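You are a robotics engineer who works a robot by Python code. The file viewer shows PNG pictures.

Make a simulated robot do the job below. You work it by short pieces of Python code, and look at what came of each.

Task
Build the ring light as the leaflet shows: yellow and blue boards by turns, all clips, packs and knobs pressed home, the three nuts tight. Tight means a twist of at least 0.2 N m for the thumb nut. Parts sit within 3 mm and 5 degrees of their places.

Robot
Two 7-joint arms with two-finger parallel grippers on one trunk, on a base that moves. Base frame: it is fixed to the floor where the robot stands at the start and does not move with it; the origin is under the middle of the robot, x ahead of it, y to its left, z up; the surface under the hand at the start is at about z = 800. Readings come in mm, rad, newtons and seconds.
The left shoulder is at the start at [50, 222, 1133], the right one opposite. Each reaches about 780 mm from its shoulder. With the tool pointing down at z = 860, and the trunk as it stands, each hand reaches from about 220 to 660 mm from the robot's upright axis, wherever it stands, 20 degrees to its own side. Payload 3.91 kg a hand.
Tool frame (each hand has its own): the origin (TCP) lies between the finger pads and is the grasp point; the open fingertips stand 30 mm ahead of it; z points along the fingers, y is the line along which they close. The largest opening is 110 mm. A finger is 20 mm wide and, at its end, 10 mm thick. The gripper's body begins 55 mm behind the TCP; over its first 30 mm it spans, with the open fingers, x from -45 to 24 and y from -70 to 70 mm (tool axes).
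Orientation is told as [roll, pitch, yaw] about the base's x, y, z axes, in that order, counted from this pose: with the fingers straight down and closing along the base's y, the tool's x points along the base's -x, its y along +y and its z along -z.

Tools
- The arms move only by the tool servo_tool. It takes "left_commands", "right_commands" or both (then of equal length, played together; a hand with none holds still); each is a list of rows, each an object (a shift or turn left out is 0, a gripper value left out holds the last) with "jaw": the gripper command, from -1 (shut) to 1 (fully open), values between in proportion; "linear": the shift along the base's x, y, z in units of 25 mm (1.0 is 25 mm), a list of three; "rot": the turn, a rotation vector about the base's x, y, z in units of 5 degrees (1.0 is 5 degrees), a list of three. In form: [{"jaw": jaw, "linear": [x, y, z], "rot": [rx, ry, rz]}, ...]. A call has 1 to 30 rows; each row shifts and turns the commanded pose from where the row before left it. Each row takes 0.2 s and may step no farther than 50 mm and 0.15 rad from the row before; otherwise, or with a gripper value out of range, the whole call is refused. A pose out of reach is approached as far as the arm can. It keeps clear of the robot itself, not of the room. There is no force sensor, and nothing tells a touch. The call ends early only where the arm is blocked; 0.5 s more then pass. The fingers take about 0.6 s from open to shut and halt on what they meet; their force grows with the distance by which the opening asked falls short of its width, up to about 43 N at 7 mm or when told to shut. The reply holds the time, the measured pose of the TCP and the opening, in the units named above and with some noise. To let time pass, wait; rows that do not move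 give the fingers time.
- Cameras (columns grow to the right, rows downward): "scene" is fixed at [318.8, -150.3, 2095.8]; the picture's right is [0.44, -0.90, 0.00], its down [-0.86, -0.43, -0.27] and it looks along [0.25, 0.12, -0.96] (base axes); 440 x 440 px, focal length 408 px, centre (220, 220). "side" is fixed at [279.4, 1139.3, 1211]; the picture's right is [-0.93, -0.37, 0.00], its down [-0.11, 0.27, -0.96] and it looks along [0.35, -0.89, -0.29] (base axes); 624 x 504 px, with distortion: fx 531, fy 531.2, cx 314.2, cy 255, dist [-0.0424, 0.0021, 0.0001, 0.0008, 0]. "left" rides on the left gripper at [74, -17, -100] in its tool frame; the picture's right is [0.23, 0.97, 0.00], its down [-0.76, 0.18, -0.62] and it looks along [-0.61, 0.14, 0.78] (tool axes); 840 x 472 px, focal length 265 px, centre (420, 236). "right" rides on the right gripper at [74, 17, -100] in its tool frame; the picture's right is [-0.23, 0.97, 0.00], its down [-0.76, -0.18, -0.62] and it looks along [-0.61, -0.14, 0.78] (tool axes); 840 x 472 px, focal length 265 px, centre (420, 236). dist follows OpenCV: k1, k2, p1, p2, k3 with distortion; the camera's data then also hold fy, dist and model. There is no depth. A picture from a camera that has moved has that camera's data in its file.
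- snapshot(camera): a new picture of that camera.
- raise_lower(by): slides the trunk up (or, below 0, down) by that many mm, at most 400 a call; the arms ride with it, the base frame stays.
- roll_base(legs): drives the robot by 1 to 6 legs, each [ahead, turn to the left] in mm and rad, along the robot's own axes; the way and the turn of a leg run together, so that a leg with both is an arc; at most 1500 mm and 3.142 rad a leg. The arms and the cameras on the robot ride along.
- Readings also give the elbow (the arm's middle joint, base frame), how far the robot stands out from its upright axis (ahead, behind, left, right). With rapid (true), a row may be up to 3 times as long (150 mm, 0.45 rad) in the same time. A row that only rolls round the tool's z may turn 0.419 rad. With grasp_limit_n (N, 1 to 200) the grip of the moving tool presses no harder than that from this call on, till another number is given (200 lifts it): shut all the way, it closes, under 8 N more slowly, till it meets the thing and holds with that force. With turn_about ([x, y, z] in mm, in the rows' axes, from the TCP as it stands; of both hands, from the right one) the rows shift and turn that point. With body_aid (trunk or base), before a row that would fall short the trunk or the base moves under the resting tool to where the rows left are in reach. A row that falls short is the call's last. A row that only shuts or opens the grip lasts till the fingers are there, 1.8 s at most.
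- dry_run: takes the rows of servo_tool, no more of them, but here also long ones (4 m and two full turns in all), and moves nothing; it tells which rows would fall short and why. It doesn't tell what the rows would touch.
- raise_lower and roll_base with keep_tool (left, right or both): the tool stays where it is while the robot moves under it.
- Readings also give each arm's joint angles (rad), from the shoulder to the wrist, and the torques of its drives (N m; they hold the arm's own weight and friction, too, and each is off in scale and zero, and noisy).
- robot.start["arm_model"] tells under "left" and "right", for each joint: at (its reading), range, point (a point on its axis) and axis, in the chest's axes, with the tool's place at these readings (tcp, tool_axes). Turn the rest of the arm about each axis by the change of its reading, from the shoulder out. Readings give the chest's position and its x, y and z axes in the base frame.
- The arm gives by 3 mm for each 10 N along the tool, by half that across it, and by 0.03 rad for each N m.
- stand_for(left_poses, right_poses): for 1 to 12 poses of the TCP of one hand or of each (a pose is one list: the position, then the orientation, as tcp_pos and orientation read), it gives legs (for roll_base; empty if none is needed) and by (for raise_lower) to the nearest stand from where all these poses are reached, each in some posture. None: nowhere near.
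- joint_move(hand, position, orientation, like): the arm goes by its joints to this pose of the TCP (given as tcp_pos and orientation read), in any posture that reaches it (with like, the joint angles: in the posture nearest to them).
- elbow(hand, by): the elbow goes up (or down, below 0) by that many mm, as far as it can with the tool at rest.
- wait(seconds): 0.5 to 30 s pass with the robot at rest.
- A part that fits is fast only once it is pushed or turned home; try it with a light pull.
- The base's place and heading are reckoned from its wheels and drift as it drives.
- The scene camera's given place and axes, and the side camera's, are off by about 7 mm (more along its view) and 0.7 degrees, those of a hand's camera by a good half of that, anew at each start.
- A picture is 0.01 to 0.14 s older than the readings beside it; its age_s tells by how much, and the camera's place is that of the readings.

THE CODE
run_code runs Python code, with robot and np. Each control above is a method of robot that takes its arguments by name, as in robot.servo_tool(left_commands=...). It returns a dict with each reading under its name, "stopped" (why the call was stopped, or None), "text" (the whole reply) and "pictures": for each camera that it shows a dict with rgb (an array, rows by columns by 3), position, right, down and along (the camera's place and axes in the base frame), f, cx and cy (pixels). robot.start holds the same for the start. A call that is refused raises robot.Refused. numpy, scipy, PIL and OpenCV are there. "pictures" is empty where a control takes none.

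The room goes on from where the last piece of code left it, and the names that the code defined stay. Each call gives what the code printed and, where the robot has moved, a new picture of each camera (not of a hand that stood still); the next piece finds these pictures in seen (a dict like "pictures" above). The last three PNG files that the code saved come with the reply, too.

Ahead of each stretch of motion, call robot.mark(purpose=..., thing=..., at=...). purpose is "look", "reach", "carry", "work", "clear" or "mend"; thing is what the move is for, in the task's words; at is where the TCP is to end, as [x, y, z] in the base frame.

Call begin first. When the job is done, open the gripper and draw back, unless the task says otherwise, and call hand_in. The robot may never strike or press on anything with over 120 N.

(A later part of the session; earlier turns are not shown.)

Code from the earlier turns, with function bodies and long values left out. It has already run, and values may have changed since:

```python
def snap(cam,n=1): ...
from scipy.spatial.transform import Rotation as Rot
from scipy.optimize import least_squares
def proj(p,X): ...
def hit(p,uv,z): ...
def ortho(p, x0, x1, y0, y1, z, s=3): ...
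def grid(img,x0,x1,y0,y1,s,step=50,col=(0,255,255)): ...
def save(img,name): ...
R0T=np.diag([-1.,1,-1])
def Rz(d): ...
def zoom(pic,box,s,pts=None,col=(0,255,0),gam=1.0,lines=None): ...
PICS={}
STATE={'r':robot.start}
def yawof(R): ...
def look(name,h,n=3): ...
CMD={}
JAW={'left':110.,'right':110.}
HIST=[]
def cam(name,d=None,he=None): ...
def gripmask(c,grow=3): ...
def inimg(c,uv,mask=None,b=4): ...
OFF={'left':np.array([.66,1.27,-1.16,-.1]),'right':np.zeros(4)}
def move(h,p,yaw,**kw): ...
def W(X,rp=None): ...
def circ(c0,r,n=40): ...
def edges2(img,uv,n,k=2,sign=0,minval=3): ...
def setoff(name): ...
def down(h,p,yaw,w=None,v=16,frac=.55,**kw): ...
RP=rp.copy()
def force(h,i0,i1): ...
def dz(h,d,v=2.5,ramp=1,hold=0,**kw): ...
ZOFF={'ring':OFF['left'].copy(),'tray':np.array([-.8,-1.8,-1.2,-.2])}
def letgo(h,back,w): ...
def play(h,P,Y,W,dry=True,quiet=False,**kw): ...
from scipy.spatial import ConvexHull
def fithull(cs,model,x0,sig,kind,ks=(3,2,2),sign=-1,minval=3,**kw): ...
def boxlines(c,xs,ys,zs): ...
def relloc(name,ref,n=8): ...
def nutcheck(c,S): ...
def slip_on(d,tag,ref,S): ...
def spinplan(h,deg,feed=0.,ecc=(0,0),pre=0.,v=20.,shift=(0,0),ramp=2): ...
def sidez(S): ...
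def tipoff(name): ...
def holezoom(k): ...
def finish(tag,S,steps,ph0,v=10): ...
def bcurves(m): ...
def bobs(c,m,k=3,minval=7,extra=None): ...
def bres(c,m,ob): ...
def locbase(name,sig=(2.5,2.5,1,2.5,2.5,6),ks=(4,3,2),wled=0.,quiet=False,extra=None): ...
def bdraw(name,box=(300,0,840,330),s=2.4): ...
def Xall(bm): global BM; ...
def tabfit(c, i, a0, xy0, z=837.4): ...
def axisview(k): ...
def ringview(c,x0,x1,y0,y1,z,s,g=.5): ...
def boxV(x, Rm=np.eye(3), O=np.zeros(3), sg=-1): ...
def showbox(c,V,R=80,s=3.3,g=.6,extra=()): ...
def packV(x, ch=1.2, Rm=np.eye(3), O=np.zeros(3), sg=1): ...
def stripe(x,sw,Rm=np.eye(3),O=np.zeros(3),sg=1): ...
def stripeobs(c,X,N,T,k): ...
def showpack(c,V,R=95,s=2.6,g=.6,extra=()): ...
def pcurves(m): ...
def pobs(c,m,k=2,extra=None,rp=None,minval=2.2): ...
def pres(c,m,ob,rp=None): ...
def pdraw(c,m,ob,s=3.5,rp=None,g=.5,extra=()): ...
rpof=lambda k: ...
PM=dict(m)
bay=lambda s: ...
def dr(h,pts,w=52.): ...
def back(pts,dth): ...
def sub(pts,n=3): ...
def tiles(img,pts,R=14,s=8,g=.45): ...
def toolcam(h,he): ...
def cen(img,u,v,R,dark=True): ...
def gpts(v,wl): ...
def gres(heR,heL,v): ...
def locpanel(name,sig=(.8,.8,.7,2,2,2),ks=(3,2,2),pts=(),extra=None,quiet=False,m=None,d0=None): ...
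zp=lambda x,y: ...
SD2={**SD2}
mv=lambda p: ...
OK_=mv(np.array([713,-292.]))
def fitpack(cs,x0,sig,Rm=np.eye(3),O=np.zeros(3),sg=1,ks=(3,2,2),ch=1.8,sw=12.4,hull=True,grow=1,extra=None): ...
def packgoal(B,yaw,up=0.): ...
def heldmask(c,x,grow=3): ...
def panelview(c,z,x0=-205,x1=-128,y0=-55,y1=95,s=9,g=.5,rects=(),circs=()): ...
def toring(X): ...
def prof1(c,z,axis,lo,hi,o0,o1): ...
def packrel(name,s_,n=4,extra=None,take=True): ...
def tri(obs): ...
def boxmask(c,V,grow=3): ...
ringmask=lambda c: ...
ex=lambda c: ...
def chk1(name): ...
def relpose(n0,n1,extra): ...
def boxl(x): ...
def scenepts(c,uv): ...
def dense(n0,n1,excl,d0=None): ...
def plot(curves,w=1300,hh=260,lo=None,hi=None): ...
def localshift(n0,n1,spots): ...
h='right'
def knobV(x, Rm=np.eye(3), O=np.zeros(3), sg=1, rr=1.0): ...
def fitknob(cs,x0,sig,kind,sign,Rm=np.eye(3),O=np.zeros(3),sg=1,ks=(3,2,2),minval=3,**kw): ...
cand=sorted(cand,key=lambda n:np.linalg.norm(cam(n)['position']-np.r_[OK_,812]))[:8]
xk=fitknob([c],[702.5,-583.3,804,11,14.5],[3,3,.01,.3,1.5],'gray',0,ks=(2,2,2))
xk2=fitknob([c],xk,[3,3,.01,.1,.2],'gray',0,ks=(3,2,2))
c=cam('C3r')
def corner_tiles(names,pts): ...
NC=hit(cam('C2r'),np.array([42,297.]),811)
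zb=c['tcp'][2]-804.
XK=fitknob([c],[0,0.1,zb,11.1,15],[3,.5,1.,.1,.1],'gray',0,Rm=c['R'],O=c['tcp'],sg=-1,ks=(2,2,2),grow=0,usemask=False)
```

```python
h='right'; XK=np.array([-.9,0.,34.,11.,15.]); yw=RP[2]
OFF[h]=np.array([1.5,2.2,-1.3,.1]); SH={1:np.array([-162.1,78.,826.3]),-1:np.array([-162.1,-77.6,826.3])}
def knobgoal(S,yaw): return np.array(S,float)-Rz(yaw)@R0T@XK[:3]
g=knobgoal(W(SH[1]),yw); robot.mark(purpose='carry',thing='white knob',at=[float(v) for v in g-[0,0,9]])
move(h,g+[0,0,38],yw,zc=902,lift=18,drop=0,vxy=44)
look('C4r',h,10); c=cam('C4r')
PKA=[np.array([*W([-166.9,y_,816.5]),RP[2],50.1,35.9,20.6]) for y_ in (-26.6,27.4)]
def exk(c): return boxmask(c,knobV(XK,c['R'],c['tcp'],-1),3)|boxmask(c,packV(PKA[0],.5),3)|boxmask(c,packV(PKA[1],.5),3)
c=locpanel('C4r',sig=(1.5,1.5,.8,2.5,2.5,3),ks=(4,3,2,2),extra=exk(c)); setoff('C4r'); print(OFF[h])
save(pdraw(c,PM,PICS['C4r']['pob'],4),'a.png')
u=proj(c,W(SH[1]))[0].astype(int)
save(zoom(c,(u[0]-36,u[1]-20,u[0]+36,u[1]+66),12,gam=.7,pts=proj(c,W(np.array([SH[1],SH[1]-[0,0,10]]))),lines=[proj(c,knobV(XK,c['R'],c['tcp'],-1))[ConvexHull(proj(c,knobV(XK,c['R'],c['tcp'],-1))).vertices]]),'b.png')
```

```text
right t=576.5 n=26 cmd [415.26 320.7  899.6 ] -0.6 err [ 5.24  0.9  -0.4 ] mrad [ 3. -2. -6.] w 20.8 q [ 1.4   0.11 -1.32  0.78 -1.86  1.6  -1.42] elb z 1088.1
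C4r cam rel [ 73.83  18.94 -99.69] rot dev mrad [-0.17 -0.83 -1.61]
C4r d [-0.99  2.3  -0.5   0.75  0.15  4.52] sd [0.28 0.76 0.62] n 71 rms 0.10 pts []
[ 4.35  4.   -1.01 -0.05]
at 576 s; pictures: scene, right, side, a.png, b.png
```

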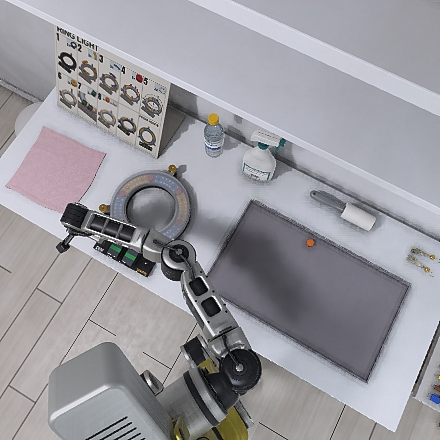

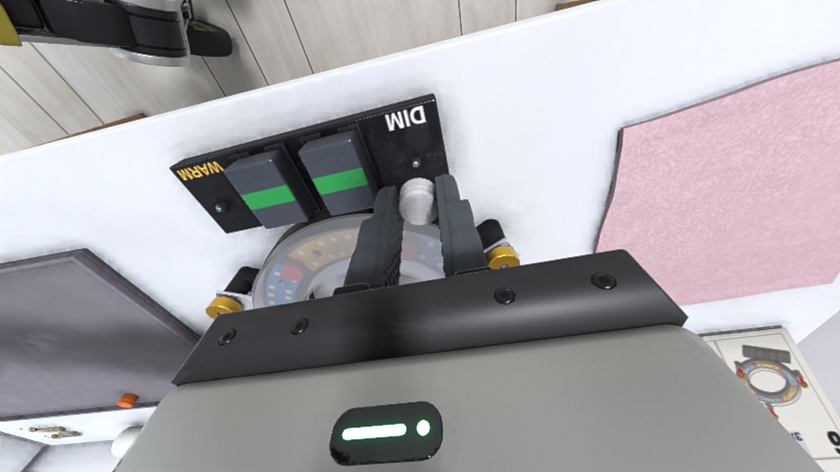

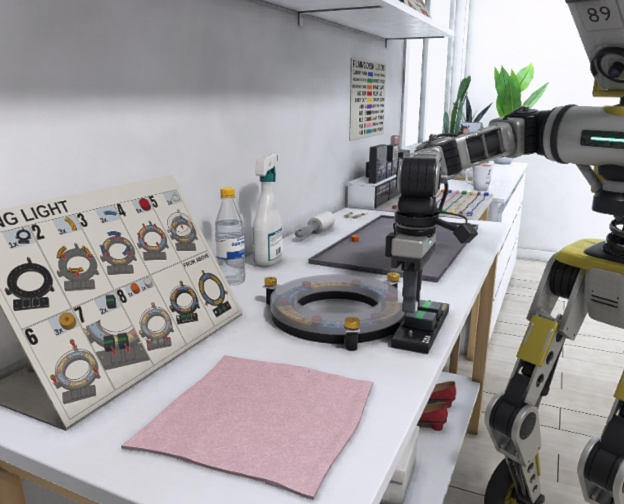

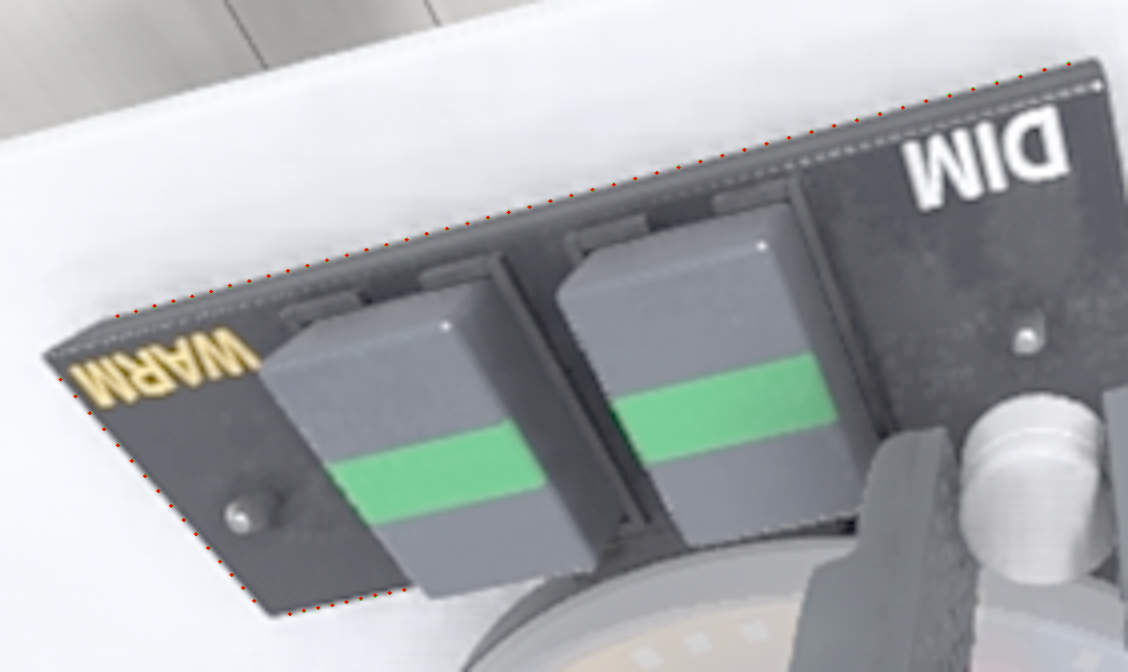

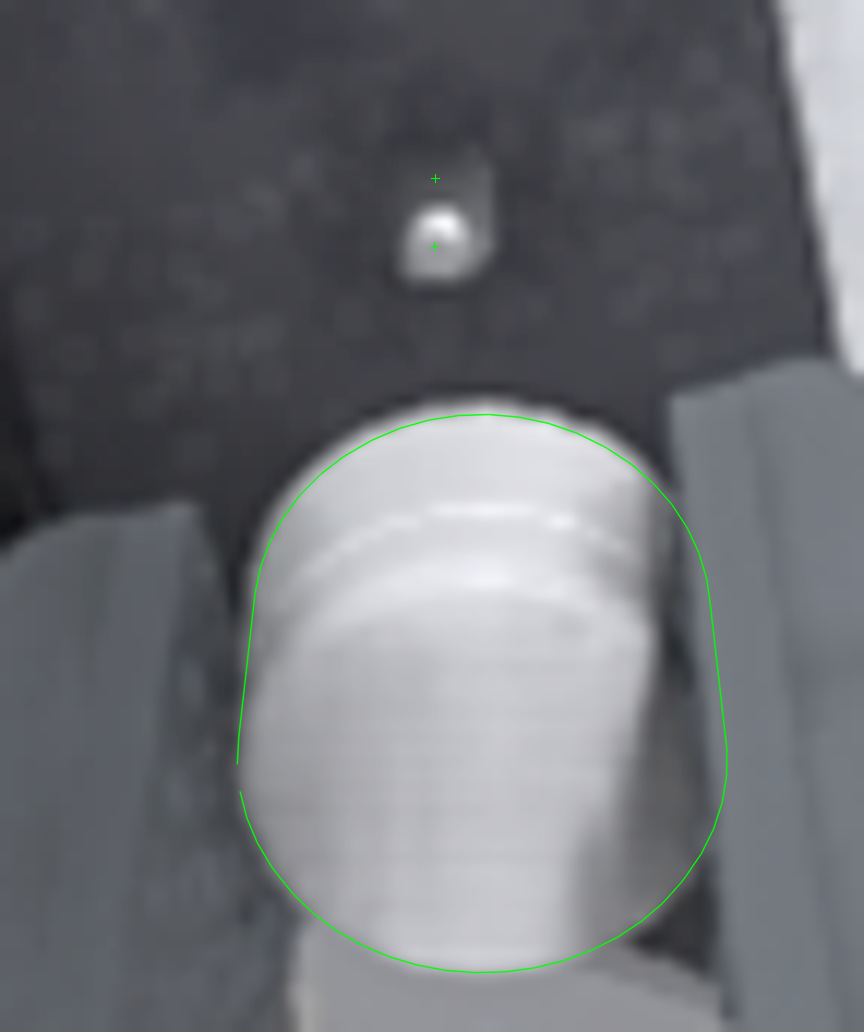

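```python
_pobs0=pobs
def sideedge(c,extra):
    # side edges of the panel seen from straight above
    v=np.linspace(-195,-138,20); out=[]
    for sg in (-1,1):
        X=W(np.stack([v,0*v+sg*PM['pw'],0*v+815.3],1)); N=Rz(RP[2])@[0,sg,0.]; fac=((c['position']-X)/np.linalg.norm(c['position']-X,axis=1)[:,None])@N
        if not(-.04<=fac.mean()<.02): continue
        uv=proj(c,X); t=uv[-1]-uv[0]; t/=np.linalg.norm(t); n=np.array([t[1],-t[0]]); n*=np.sign((proj(c,X[5]+N)[0]-uv[5])@n); n=np.tile(n,(len(v),1))
        g=255*(c['rgb'].astype(float).mean(2)/255)**.6; ok,e,b=edges2(g,uv,n,3,1,6); ok&=inimg(c,uv,gripmask(c,3)|extra,4); out.append((X[ok],e[ok],n[ok]))
    return out
def locpanel2(name,sig=(1.5,2.5,.8,2.5,2.5,4),quiet=False):
    pic=PICS[name]; sig=np.array(sig); d=np.zeros(6); ex_=exk(cam(name,d))
    for k in (4,3,2,2):
        c=cam(name,d); ex_=exk(c); ob=pobs(c,PM,k,ex_); keep_=np.isin(ob[3],['Pt','Pb']); ob=tuple(o[keep_] for o in ob); se=sideedge(c,ex_)
        def f(d):
            c=cam(name,d); return np.concatenate([np.repeat(d/sig,16)/4,pres(c,PM,ob)/.7]+[((proj(c,X)-e)*n).sum(1)/.7 for X,e,n in se if len(X)])
        s=least_squares(f,d,loss='cauchy'); d=s.x
    pic['d']=d; pic['pob']=ob; c=cam(name)
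    if not quiet: print(name,'d',d,'sd',np.sqrt(np.diag(np.linalg.inv(s.jac.T@s.jac)))[:3],'n',len(ob[0]),[len(q[0]) for q in se],'rms %.2f'%np.sqrt(np.mean(pres(c,PM,ob)**2)),'tcp ring',toring(c['tcp']))
    return c
look('C4r',h,24); c=locpanel2('C4r'); setoff('C4r'); print(OFF[h])
u=proj(c,W(SH[1]))[0].astype(int)
def shaftV(S,r=3.,ch=1.3):
    return np.vstack([circ(S,r-ch),circ(np.array(S)-[0,0,ch],r),circ(np.array(S)-[0,0,10],r)])
def hl(c,V): q=proj(c,V); hv=ConvexHull(q).vertices; return q[np.r_[hv,hv[0]]]
im1=zoom(c,(u[0]-11,u[1]-13,u[0]+11,u[1]+9),28,gam=.5); im2=zoom(c,(u[0]-11,u[1]-13,u[0]+11,u[1]+9),28,gam=.5,lines=[hl(c,shaftV(W(SH[1]))),proj(c,circ(W(SH[1]),1.7))])
save(np.hstack([im1,im2]),'a.png')
SD2['rgb']=snap('side',24)['rgb']; KB=c['tcp']+c['R']@XK[:3]; u=proj(SD2,W(SH[1]))[0].astype(int)
save(zoom(SD2,(u[0]-22,u[1]-36,u[0]+22,u[1]+12),18,gam=.7,lines=[hl(SD2,shaftV(W(SH[1]))),hl(SD2,knobV(XK,c['R'],c['tcp'],-1))]),'b.png')
for n in ('C3r','C4r'):
    cc=cam(n); sel=lambda p,N: np.abs(N[:,1])>.55
    print(n,end=' '); fitknob([cc],XK,[3,.3,.01,.01,1.5],'gray',0,Rm=cc['R'],O=cc['tcp'],sg=-1,ks=(2,2,2),usemask=False,extra=sel)
```

```text
C4r cam rel [ 73.83  18.94 -99.69] rot dev mrad [-0.17 -0.83 -1.61]
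C4r d [-1.01  1.76 -0.88  1.21 -0.03  5.46] sd [0.26 0.23 0.43] n 70 [16] rms 0.09 tcp ring [-160.18   79.28  898.21]
[ 4.33  3.46 -1.39  0.  ]
C3r knob [-0.91 -0.23 34.   11.   15.77] sd [0.11 0.12 0.01 0.01 0.2 ] 31 rms 0.36
C4r knob [-0.46  0.05 34.   11.   15.63] sd [0.08 0.11 0.01 0.01 0.18] 31 rms 0.25
at 576 s; pictures: a.png, b.png
```

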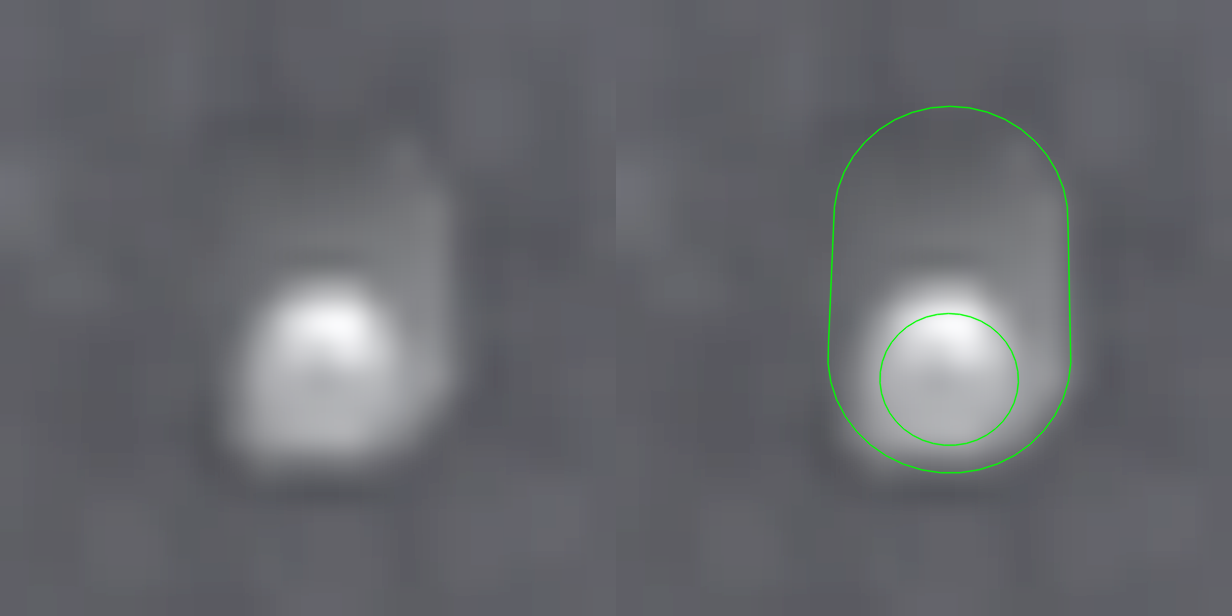

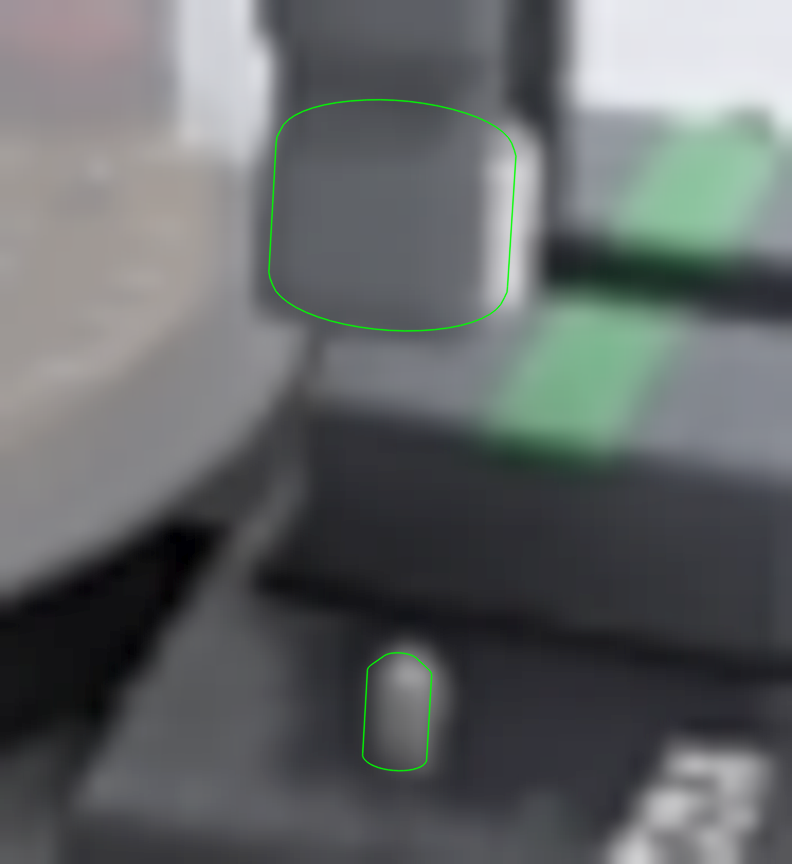

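```python
XK=np.array([-.4,0.,34.,11.,15.7]); SH[1]=np.array([-162.25,78.2,826.3])
def knobrel(name,s_,n=6,take=True):
    if take: look(name,h,n)
    c=locpanel2(name); setoff(name); e=toring(c['tcp']+c['R']@XK[:3])-SH[s_]
    print(name,'knob bottom - shaft tip',e,'tilt mrad',np.round(1000*Rot.from_matrix(c['R']@(Rz(yawof(c['R']))@R0T).T).as_rotvec()[:2]),'OFF',OFF[h]); return e
g=knobgoal(W(SH[1]),yw)
OFF[h][:3]=[3.6,3.3,-1.6]
down(h,g+[0,0,4.5],yw,v=9,frac=.45)
e=knobrel('C5r',1,n=10); c=cam('C5r')
def sidek(c,S,R=20):
    SD2['rgb']=snap('side',20)['rgb']; u=proj(SD2,S)[0].astype(int)
    return zoom(SD2,(u[0]-R,u[1]-20,u[0]+R,u[1]+12),20,gam=.7,lines=[hl(SD2,shaftV(S)),hl(SD2,knobV(XK,c['R'],c['tcp'],-1))]+[proj(SD2,l) for l in boxlines(c,(-10,10),(c['w']/2+.6,c['w']/2+10.6),(3,30))])
save(sidek(c,W(SH[1])),'b.png'); save(pdraw(c,PM,PICS['C5r']['pob'],3.2,extra=[hl(c,knobV(XK,c['R'],c['tcp'],-1))]),'a.png')
```

```text
right t=577.9 n=6 cmd [413.51 319.8  866.4 ] -0.5 err [ 2.49  0.2  -3.1 ] mrad [  3.  -2. -10.] w 20.8 q [ 1.34  0.11 -1.34  0.78 -1.88  1.54 -1.41] elb z 1069.5
C5r cam rel [  73.95   17.9  -101.29] rot dev mrad [ 1.9  -0.11 -1.89]
C5r d [-0.87  1.79  0.51 -1.03 -0.09  3.21] sd [0.19 0.17 0.4 ] n 69 [10] rms 0.10 tcp ring [-164.59   77.22  864.33]
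C5r knob bottom - shaft tip [-1.87 -0.95  4.04] tilt mrad [ 1. -2.] OFF [ 1.65  2.33 -2.07 -0.33]
at 578 s; pictures: scene, right, side, b.png, a.png
```

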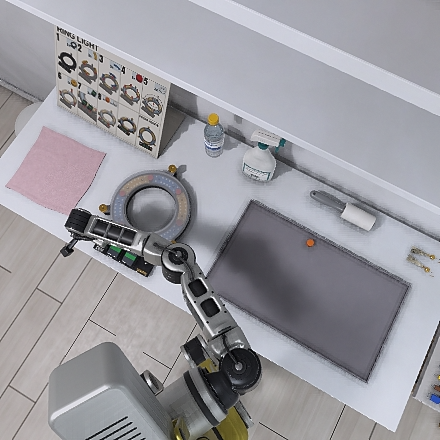

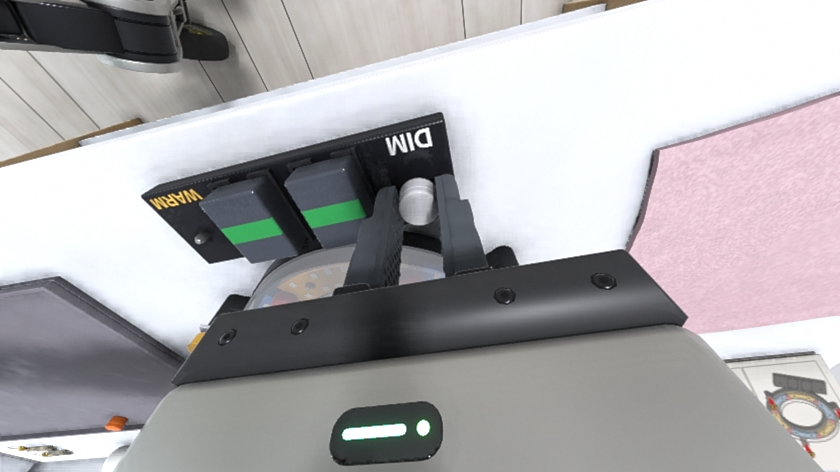

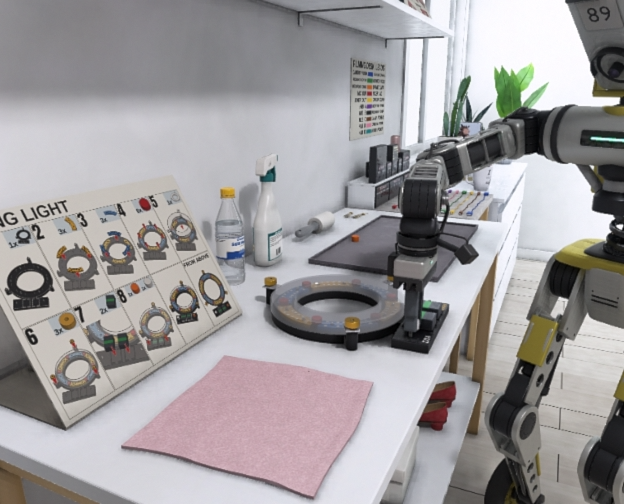

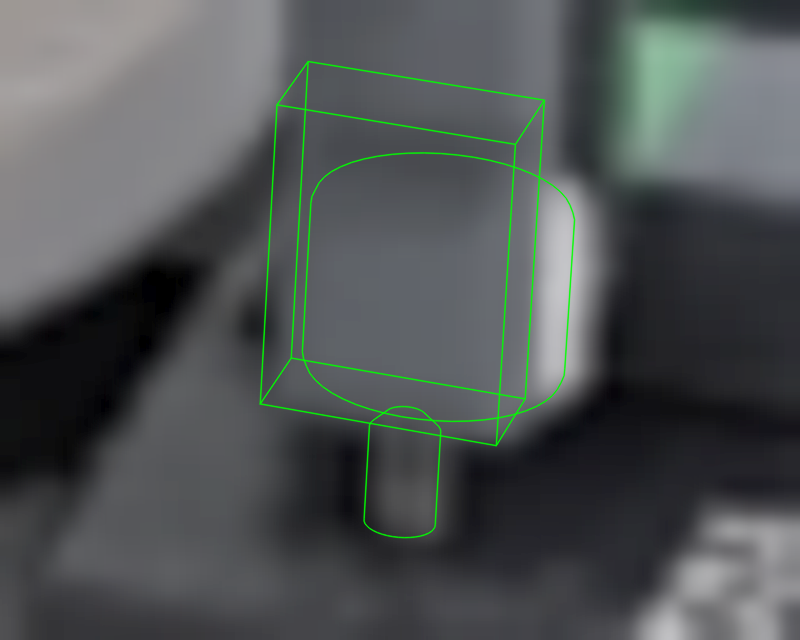

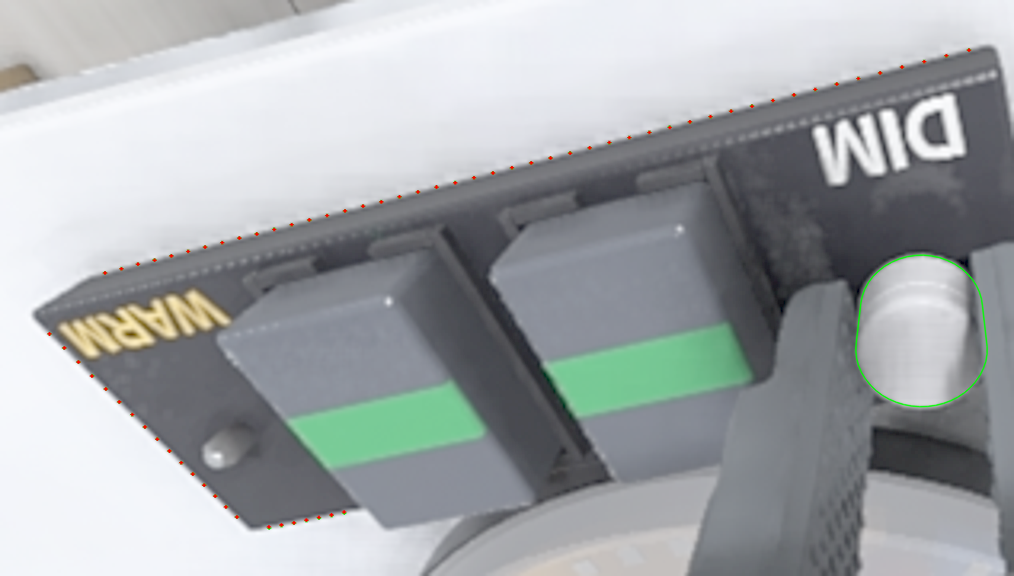

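```python
g=knobgoal(W(SH[1]),yw)
down(h,g+[0,0,2.0],CMD[h]['yaw']+OFF[h][3],v=1.5,frac=.8,dry=False)
e=knobrel('C6r',1,n=10); c=cam('C6r'); save(sidek(c,W(SH[1])),'b.png')
```

```text
right t=578.6 n=2 cmd [415.47 320.77 864.37] -0.5 err [ 2.93  0.33 -1.37] mrad [  3.  -2. -10.] w 20.8 q [ 1.34  0.1  -1.34  0.76 -1.88  1.54 -1.43] elb z 1069.7
C6r cam rel [ 72.05  18.03 -99.99] rot dev mrad [ 0.31  0.89 -1.21]
C6r d [-1.5   1.51 -0.27  0.24 -0.15  3.09] sd [0.19 0.17 0.4 ] n 69 [10] rms 0.10 tcp ring [-162.09   78.12  862.72]
C6r knob bottom - shaft tip [0.62 0.02 2.42] tilt mrad [ 3. -2.] OFF [ 2.21  2.25 -1.65 -0.35]
at 579 s; pictures: scene, side, b.png
```

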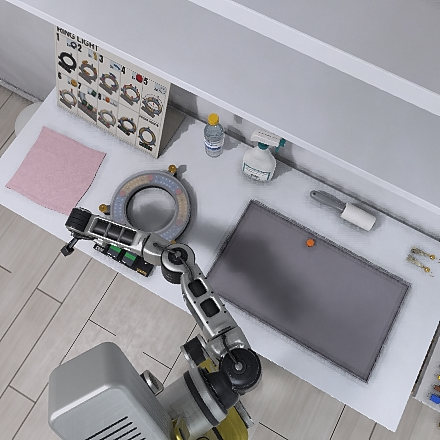

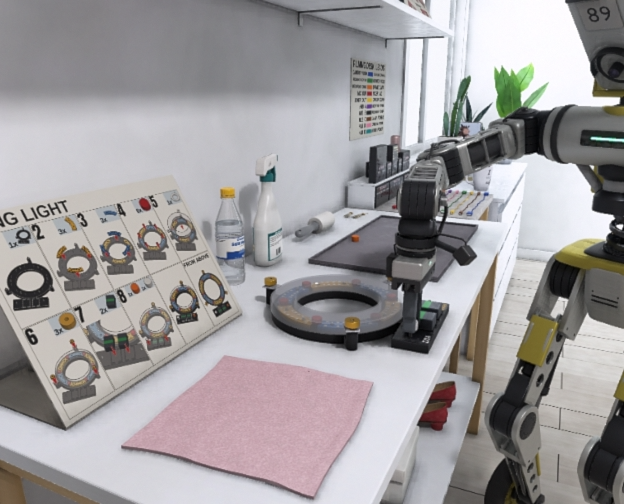

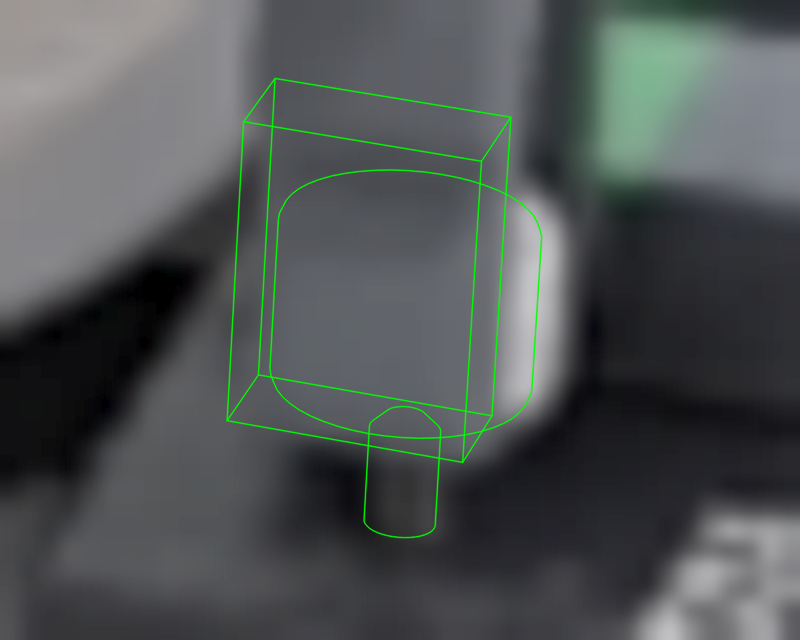

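```python
robot.mark(purpose='work',thing='white knob',at=[float(v) for v in g-[0,0,9]])
OFF0=OFF[h].copy(); OFF0[2]=-1.8; i0=len(HIST)-1
p0=CMD[h]['p'].copy(); P=p0+np.array([[-.2,0,-1.2],[-.3,0,-2.8],[-.3,0,-4.4],[-.3,0,-5.8],[-.3,0,-6.5]])
play(h,P,np.full(len(P),CMD[h]['yaw']),np.zeros(len(P)),dry=False)
e=knobrel('C7r',1,n=6); print('give',OFF[h][2]-OFF0[2],'F',force(h,i0,-1)); c=cam('C7r'); save(sidek(c,W(SH[1])),'b.png')
```

```text
right t=579.9 n=5 cmd [415.17 320.77 857.87] -0.5 err [ 3.73 -0.27 -1.77] mrad [  3.  -2. -10.] w 20.8 q [ 1.33  0.1  -1.35  0.75 -1.88  1.53 -1.43] elb z 1064.4
C7r cam rel [  74.05   18.1  -101.49] rot dev mrad [ 0.87 -0.23 -2.24]
C7r d [-1.58  1.82  0.07 -0.35 -0.26  2.37] sd [0.18 0.16 0.4 ] n 68 [9] rms 0.10 tcp ring [-162.44   77.87  856.78]
C7r knob bottom - shaft tip [ 0.29 -0.26 -3.52] tilt mrad [ 2. -2.] OFF [ 2.16  2.   -1.09 -0.37]
give 0.7128903563303084 F [-0.01  0.07  0.04 -0.    0.03 -0.01]
at 580 s; pictures: scene, right, side, b.png
```

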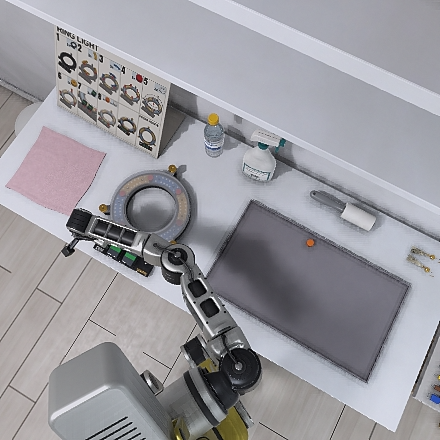

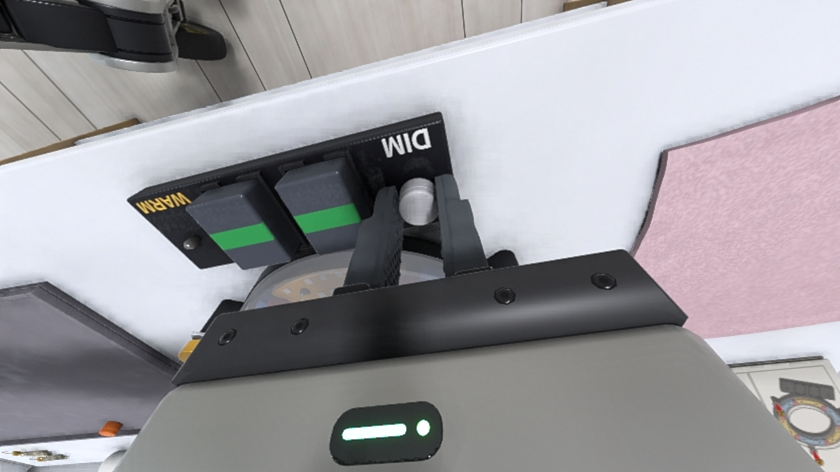

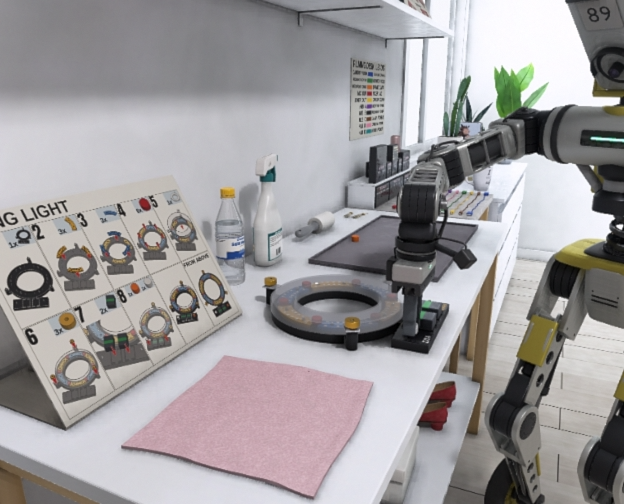

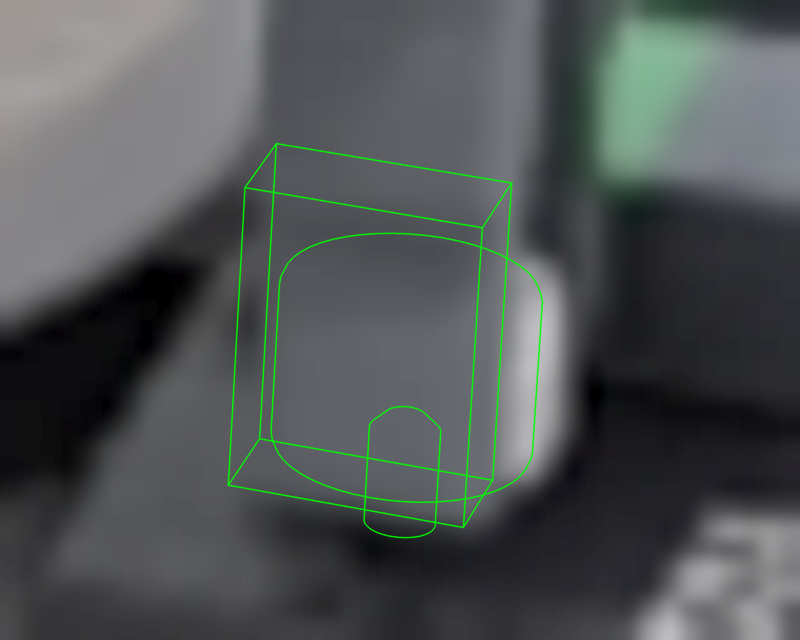

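```python
dz(h,-14.2,v=2.6,hold=1)
e=knobrel('C8r',1,n=6); print('give',OFF[h][2]-OFF0[2],'F',force(h,i0,-1)); c=cam('C8r')
fitknob([c],XK,[3,.3,.01,.01,1.5],'gray',0,Rm=c['R'],O=c['tcp'],sg=-1,ks=(2,2,2),usemask=False,extra=sel)
save(sidek(c,W(SH[1])),'b.png'); save(np.hstack([zoom(cam(n),(385,160,455,240),8,gam=.6) for n in ('C7r','C8r')]),'a.png')
```

```text
right t=581.6 n=8 cmd [415.17 320.77 843.67] -0.5 err [ 3.13 -0.97  5.23] mrad [  4.  -1. -10.] w 20.8 q [ 1.32  0.09 -1.35  0.73 -1.88  1.51 -1.44] elb z 1062.1
C8r cam rel [  73.75   18.   -100.9 ] rot dev mrad [ 0.99 -1.51 -2.71]
C8r d [-1.01  2.21  0.25  1.27 -0.65  2.19] sd [0.16 0.15 0.36] n 73 [8] rms 0.14 tcp ring [-162.32   77.53  849.54]
C8r knob bottom - shaft tip [  0.41  -0.51 -10.76] tilt mrad [ 5. -2.] OFF [ 2.27  1.66  5.87 -0.36]
give 7.670953705104966 F [ -0.29   3.83 -14.31   0.03   0.07  -0.03]
knob [-0.66  0.04 34.   11.   15.88] sd [0.09 0.1  0.01 0.01 0.16] 32 rms 0.23
at 582 s; pictures: scene, right, side, b.png, a.png
```

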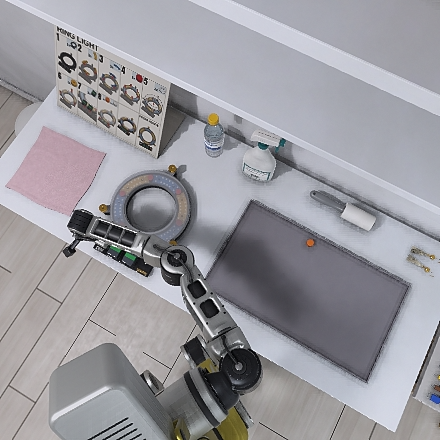

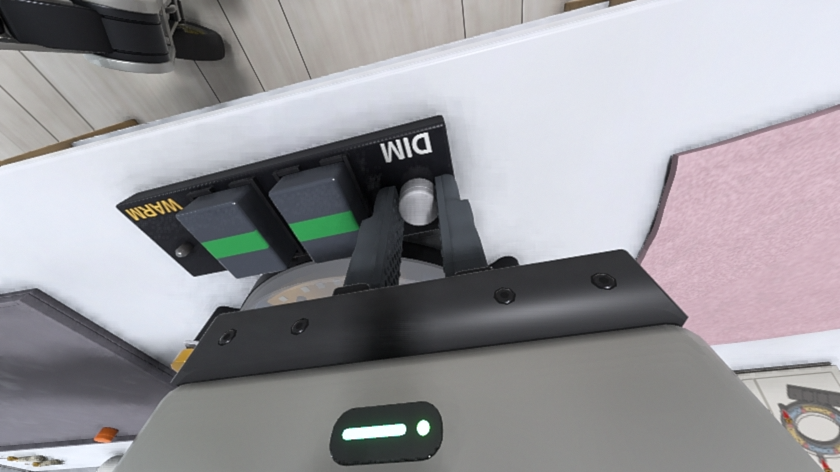

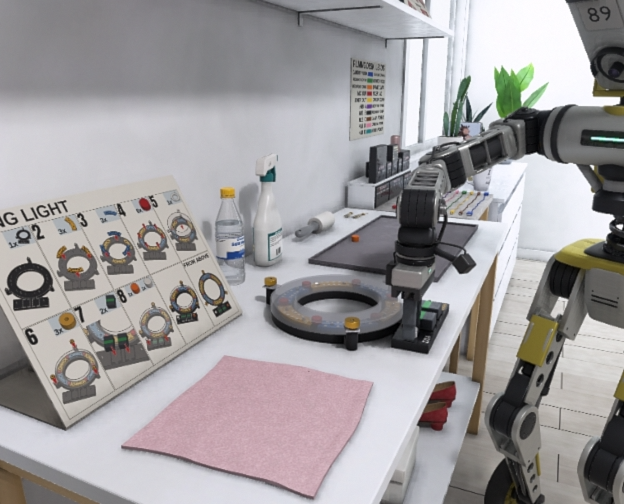

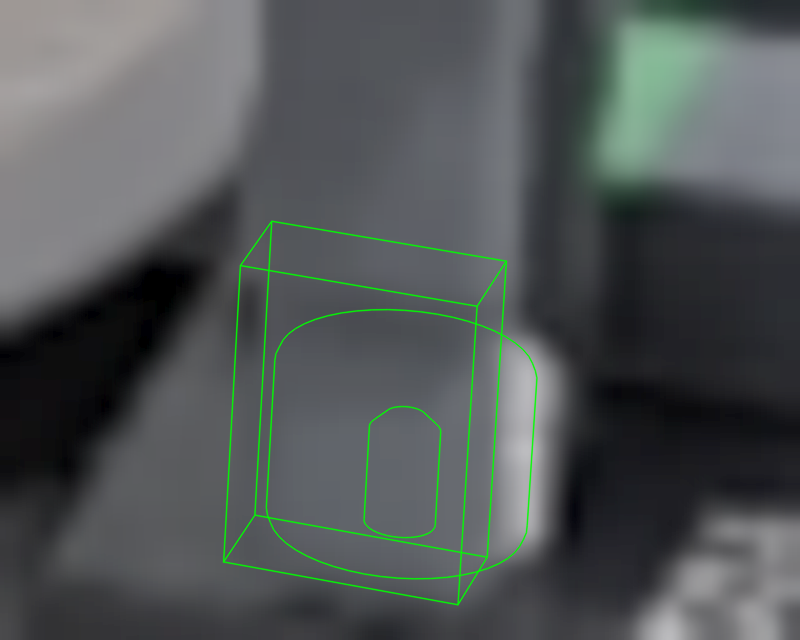

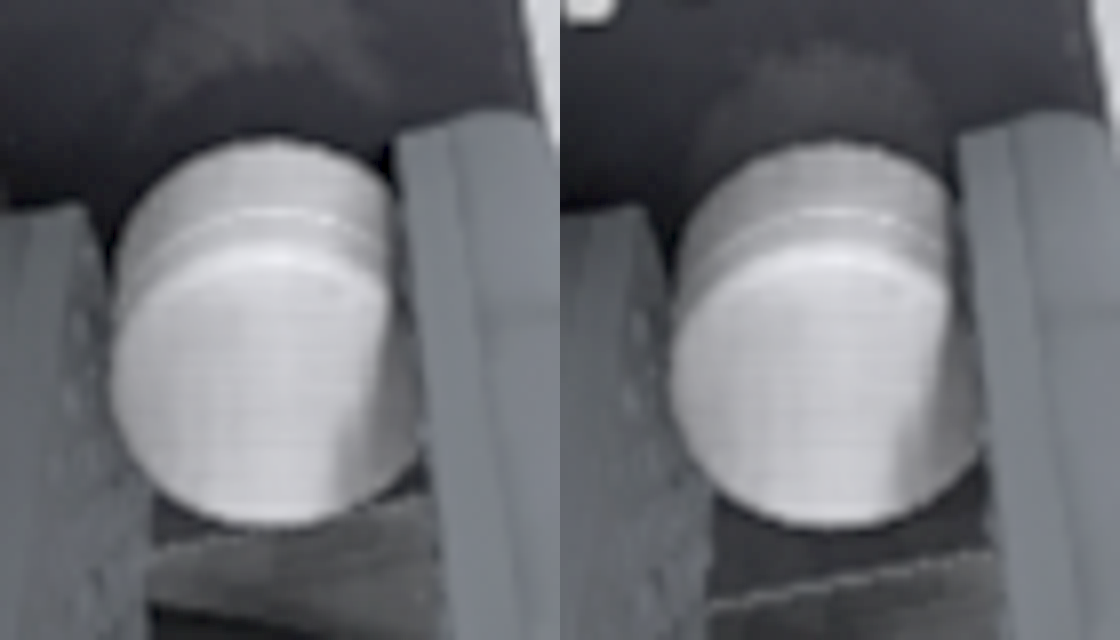

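```python
dz(h,11.0,v=2.6)
e=knobrel('C9r',1,n=6); print('give',OFF[h][2]-OFF0[2],'F',force(h,i0,-1)); c=cam('C9r')
fitknob([c],XK,[3,.3,.01,.01,1.5],'gray',0,Rm=c['R'],O=c['tcp'],sg=-1,ks=(2,2,2),usemask=False,extra=sel)
save(np.hstack([zoom(cam(n),(365,110,465,240),6,gam=.6) for n in ('C8r','C9r')]),'a.png')
```

```text
right t=582.9 n=6 cmd [415.17 320.77 854.67] -0.5 err [ 3.23 -0.87 -5.77] mrad [  1.  -1. -10.] w 20.8 q [ 1.32  0.09 -1.35  0.74 -1.88  1.51 -1.43] elb z 1062.5
C9r cam rel [  73.75   17.9  -101.56] rot dev mrad [ 0.96  0.42 -0.42]
C9r d [-1.02  2.27  0.01  1.66 -0.61  3.16] sd [0.16 0.15 0.36] n 73 [8] rms 0.14 tcp ring [-162.28   77.62  849.53]
C9r knob bottom - shaft tip [  0.42  -0.51 -10.77] tilt mrad [ 2. -1.] OFF [ 2.31  1.75 -5.14 -0.37]
give -3.338788554551525 F [-0.5   0.78  8.29  0.03 -0.02 -0.04]
knob [-0.66  0.02 34.   11.   15.87] sd [0.08 0.09 0.01 0.01 0.16] 32 rms 0.22
at 583 s; pictures: scene, side, a.png
```

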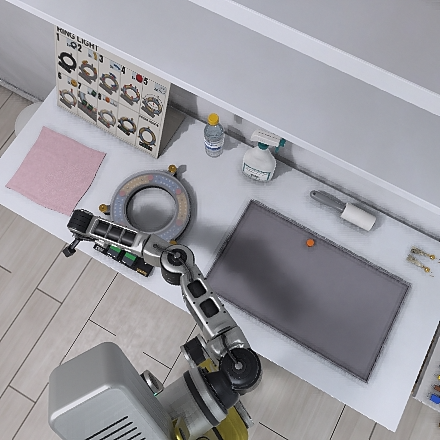

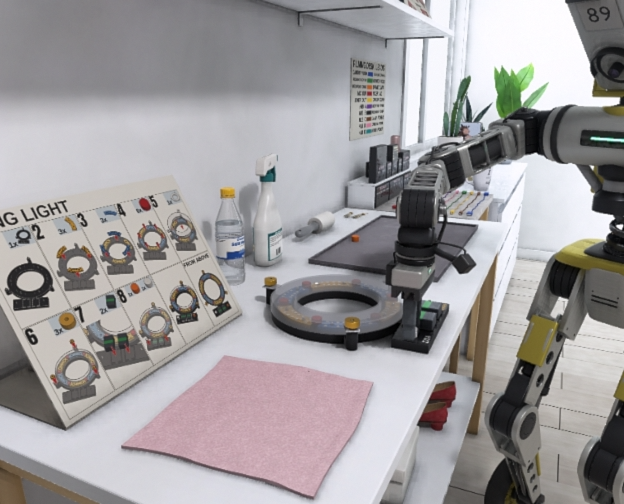

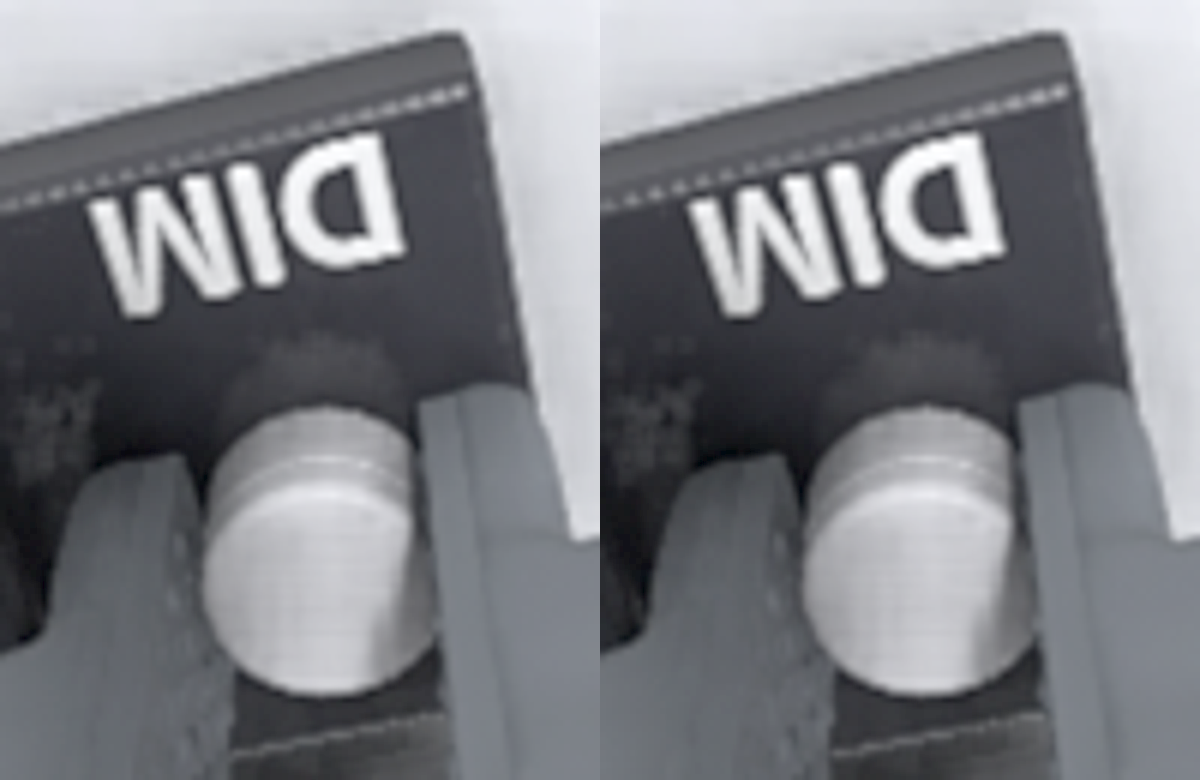

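```python
h='right'; ZOFF['knobR']=np.array([2.1,2.1,-1.7,-.3])
robot.mark(purpose='clear',thing='white knob',at=[417.,323.,890.])
letgo(h,3.3,30)
print('opening',STATE['r']['right_grip_width']); assert STATE['r']['right_grip_width']>28
OFF[h]=np.array([1.2,0,-1.5,-.2]); OK_=np.array([716.5,-266.5])
robot.mark(purpose='reach',thing='orange knob',at=[716.,-266.,838.])
move(h,[*OK_,860],-2.7,zc=897,lift=26,drop=0,vxy=44)
look('D1r',h,5); setoff('D1r'); print(OFF[h]); c=cam('D1r')
xo=fitknob([c],[*OK_,804,11,15.3],[4,4,.01,.3,1.],'redraw',-1,ks=(5,3,2,2))
save(showpack(c,knobV(xo),R=60,s=7,g=.9),'a.png'); save(grid(ortho(c,690,765,-300,-235,811,10),690,765,-300,-235,10,10),'b.png')
```

```text
right t=583.6 n=2 cmd [415.17 320.77 851.37] -0.5 err [ 2.63 -0.07 -0.67] mrad [ 3. -0.  0.] w 29.9 q [ 1.32  0.09 -1.35  0.73 -1.88  1.51 -1.45] elb z 1062.0
opening 29.9
right t=588.5 n=19 cmd [ 715.3 -266.5  861.5] -2.5 err [ 2.8  0.7 -2.4] mrad [ 5. -2.  1.] w 29.9 q [ 0.98  1.91 -1.49  1.57 -1.36  1.09 -2.42] elb z 1177.4
D1r cam rel [  75.25   18.68 -100.66] rot dev mrad [ 1.13 -0.6  -0.03]
[ 2.34  1.37 -2.12  0.04]
knob [ 716.67 -267.57  804.     10.78   15.92] sd [0.12 0.07 0.01 0.08 0.38] 62 rms 0.19
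at 589 s; pictures: scene, right, side, a.png, b.png
```

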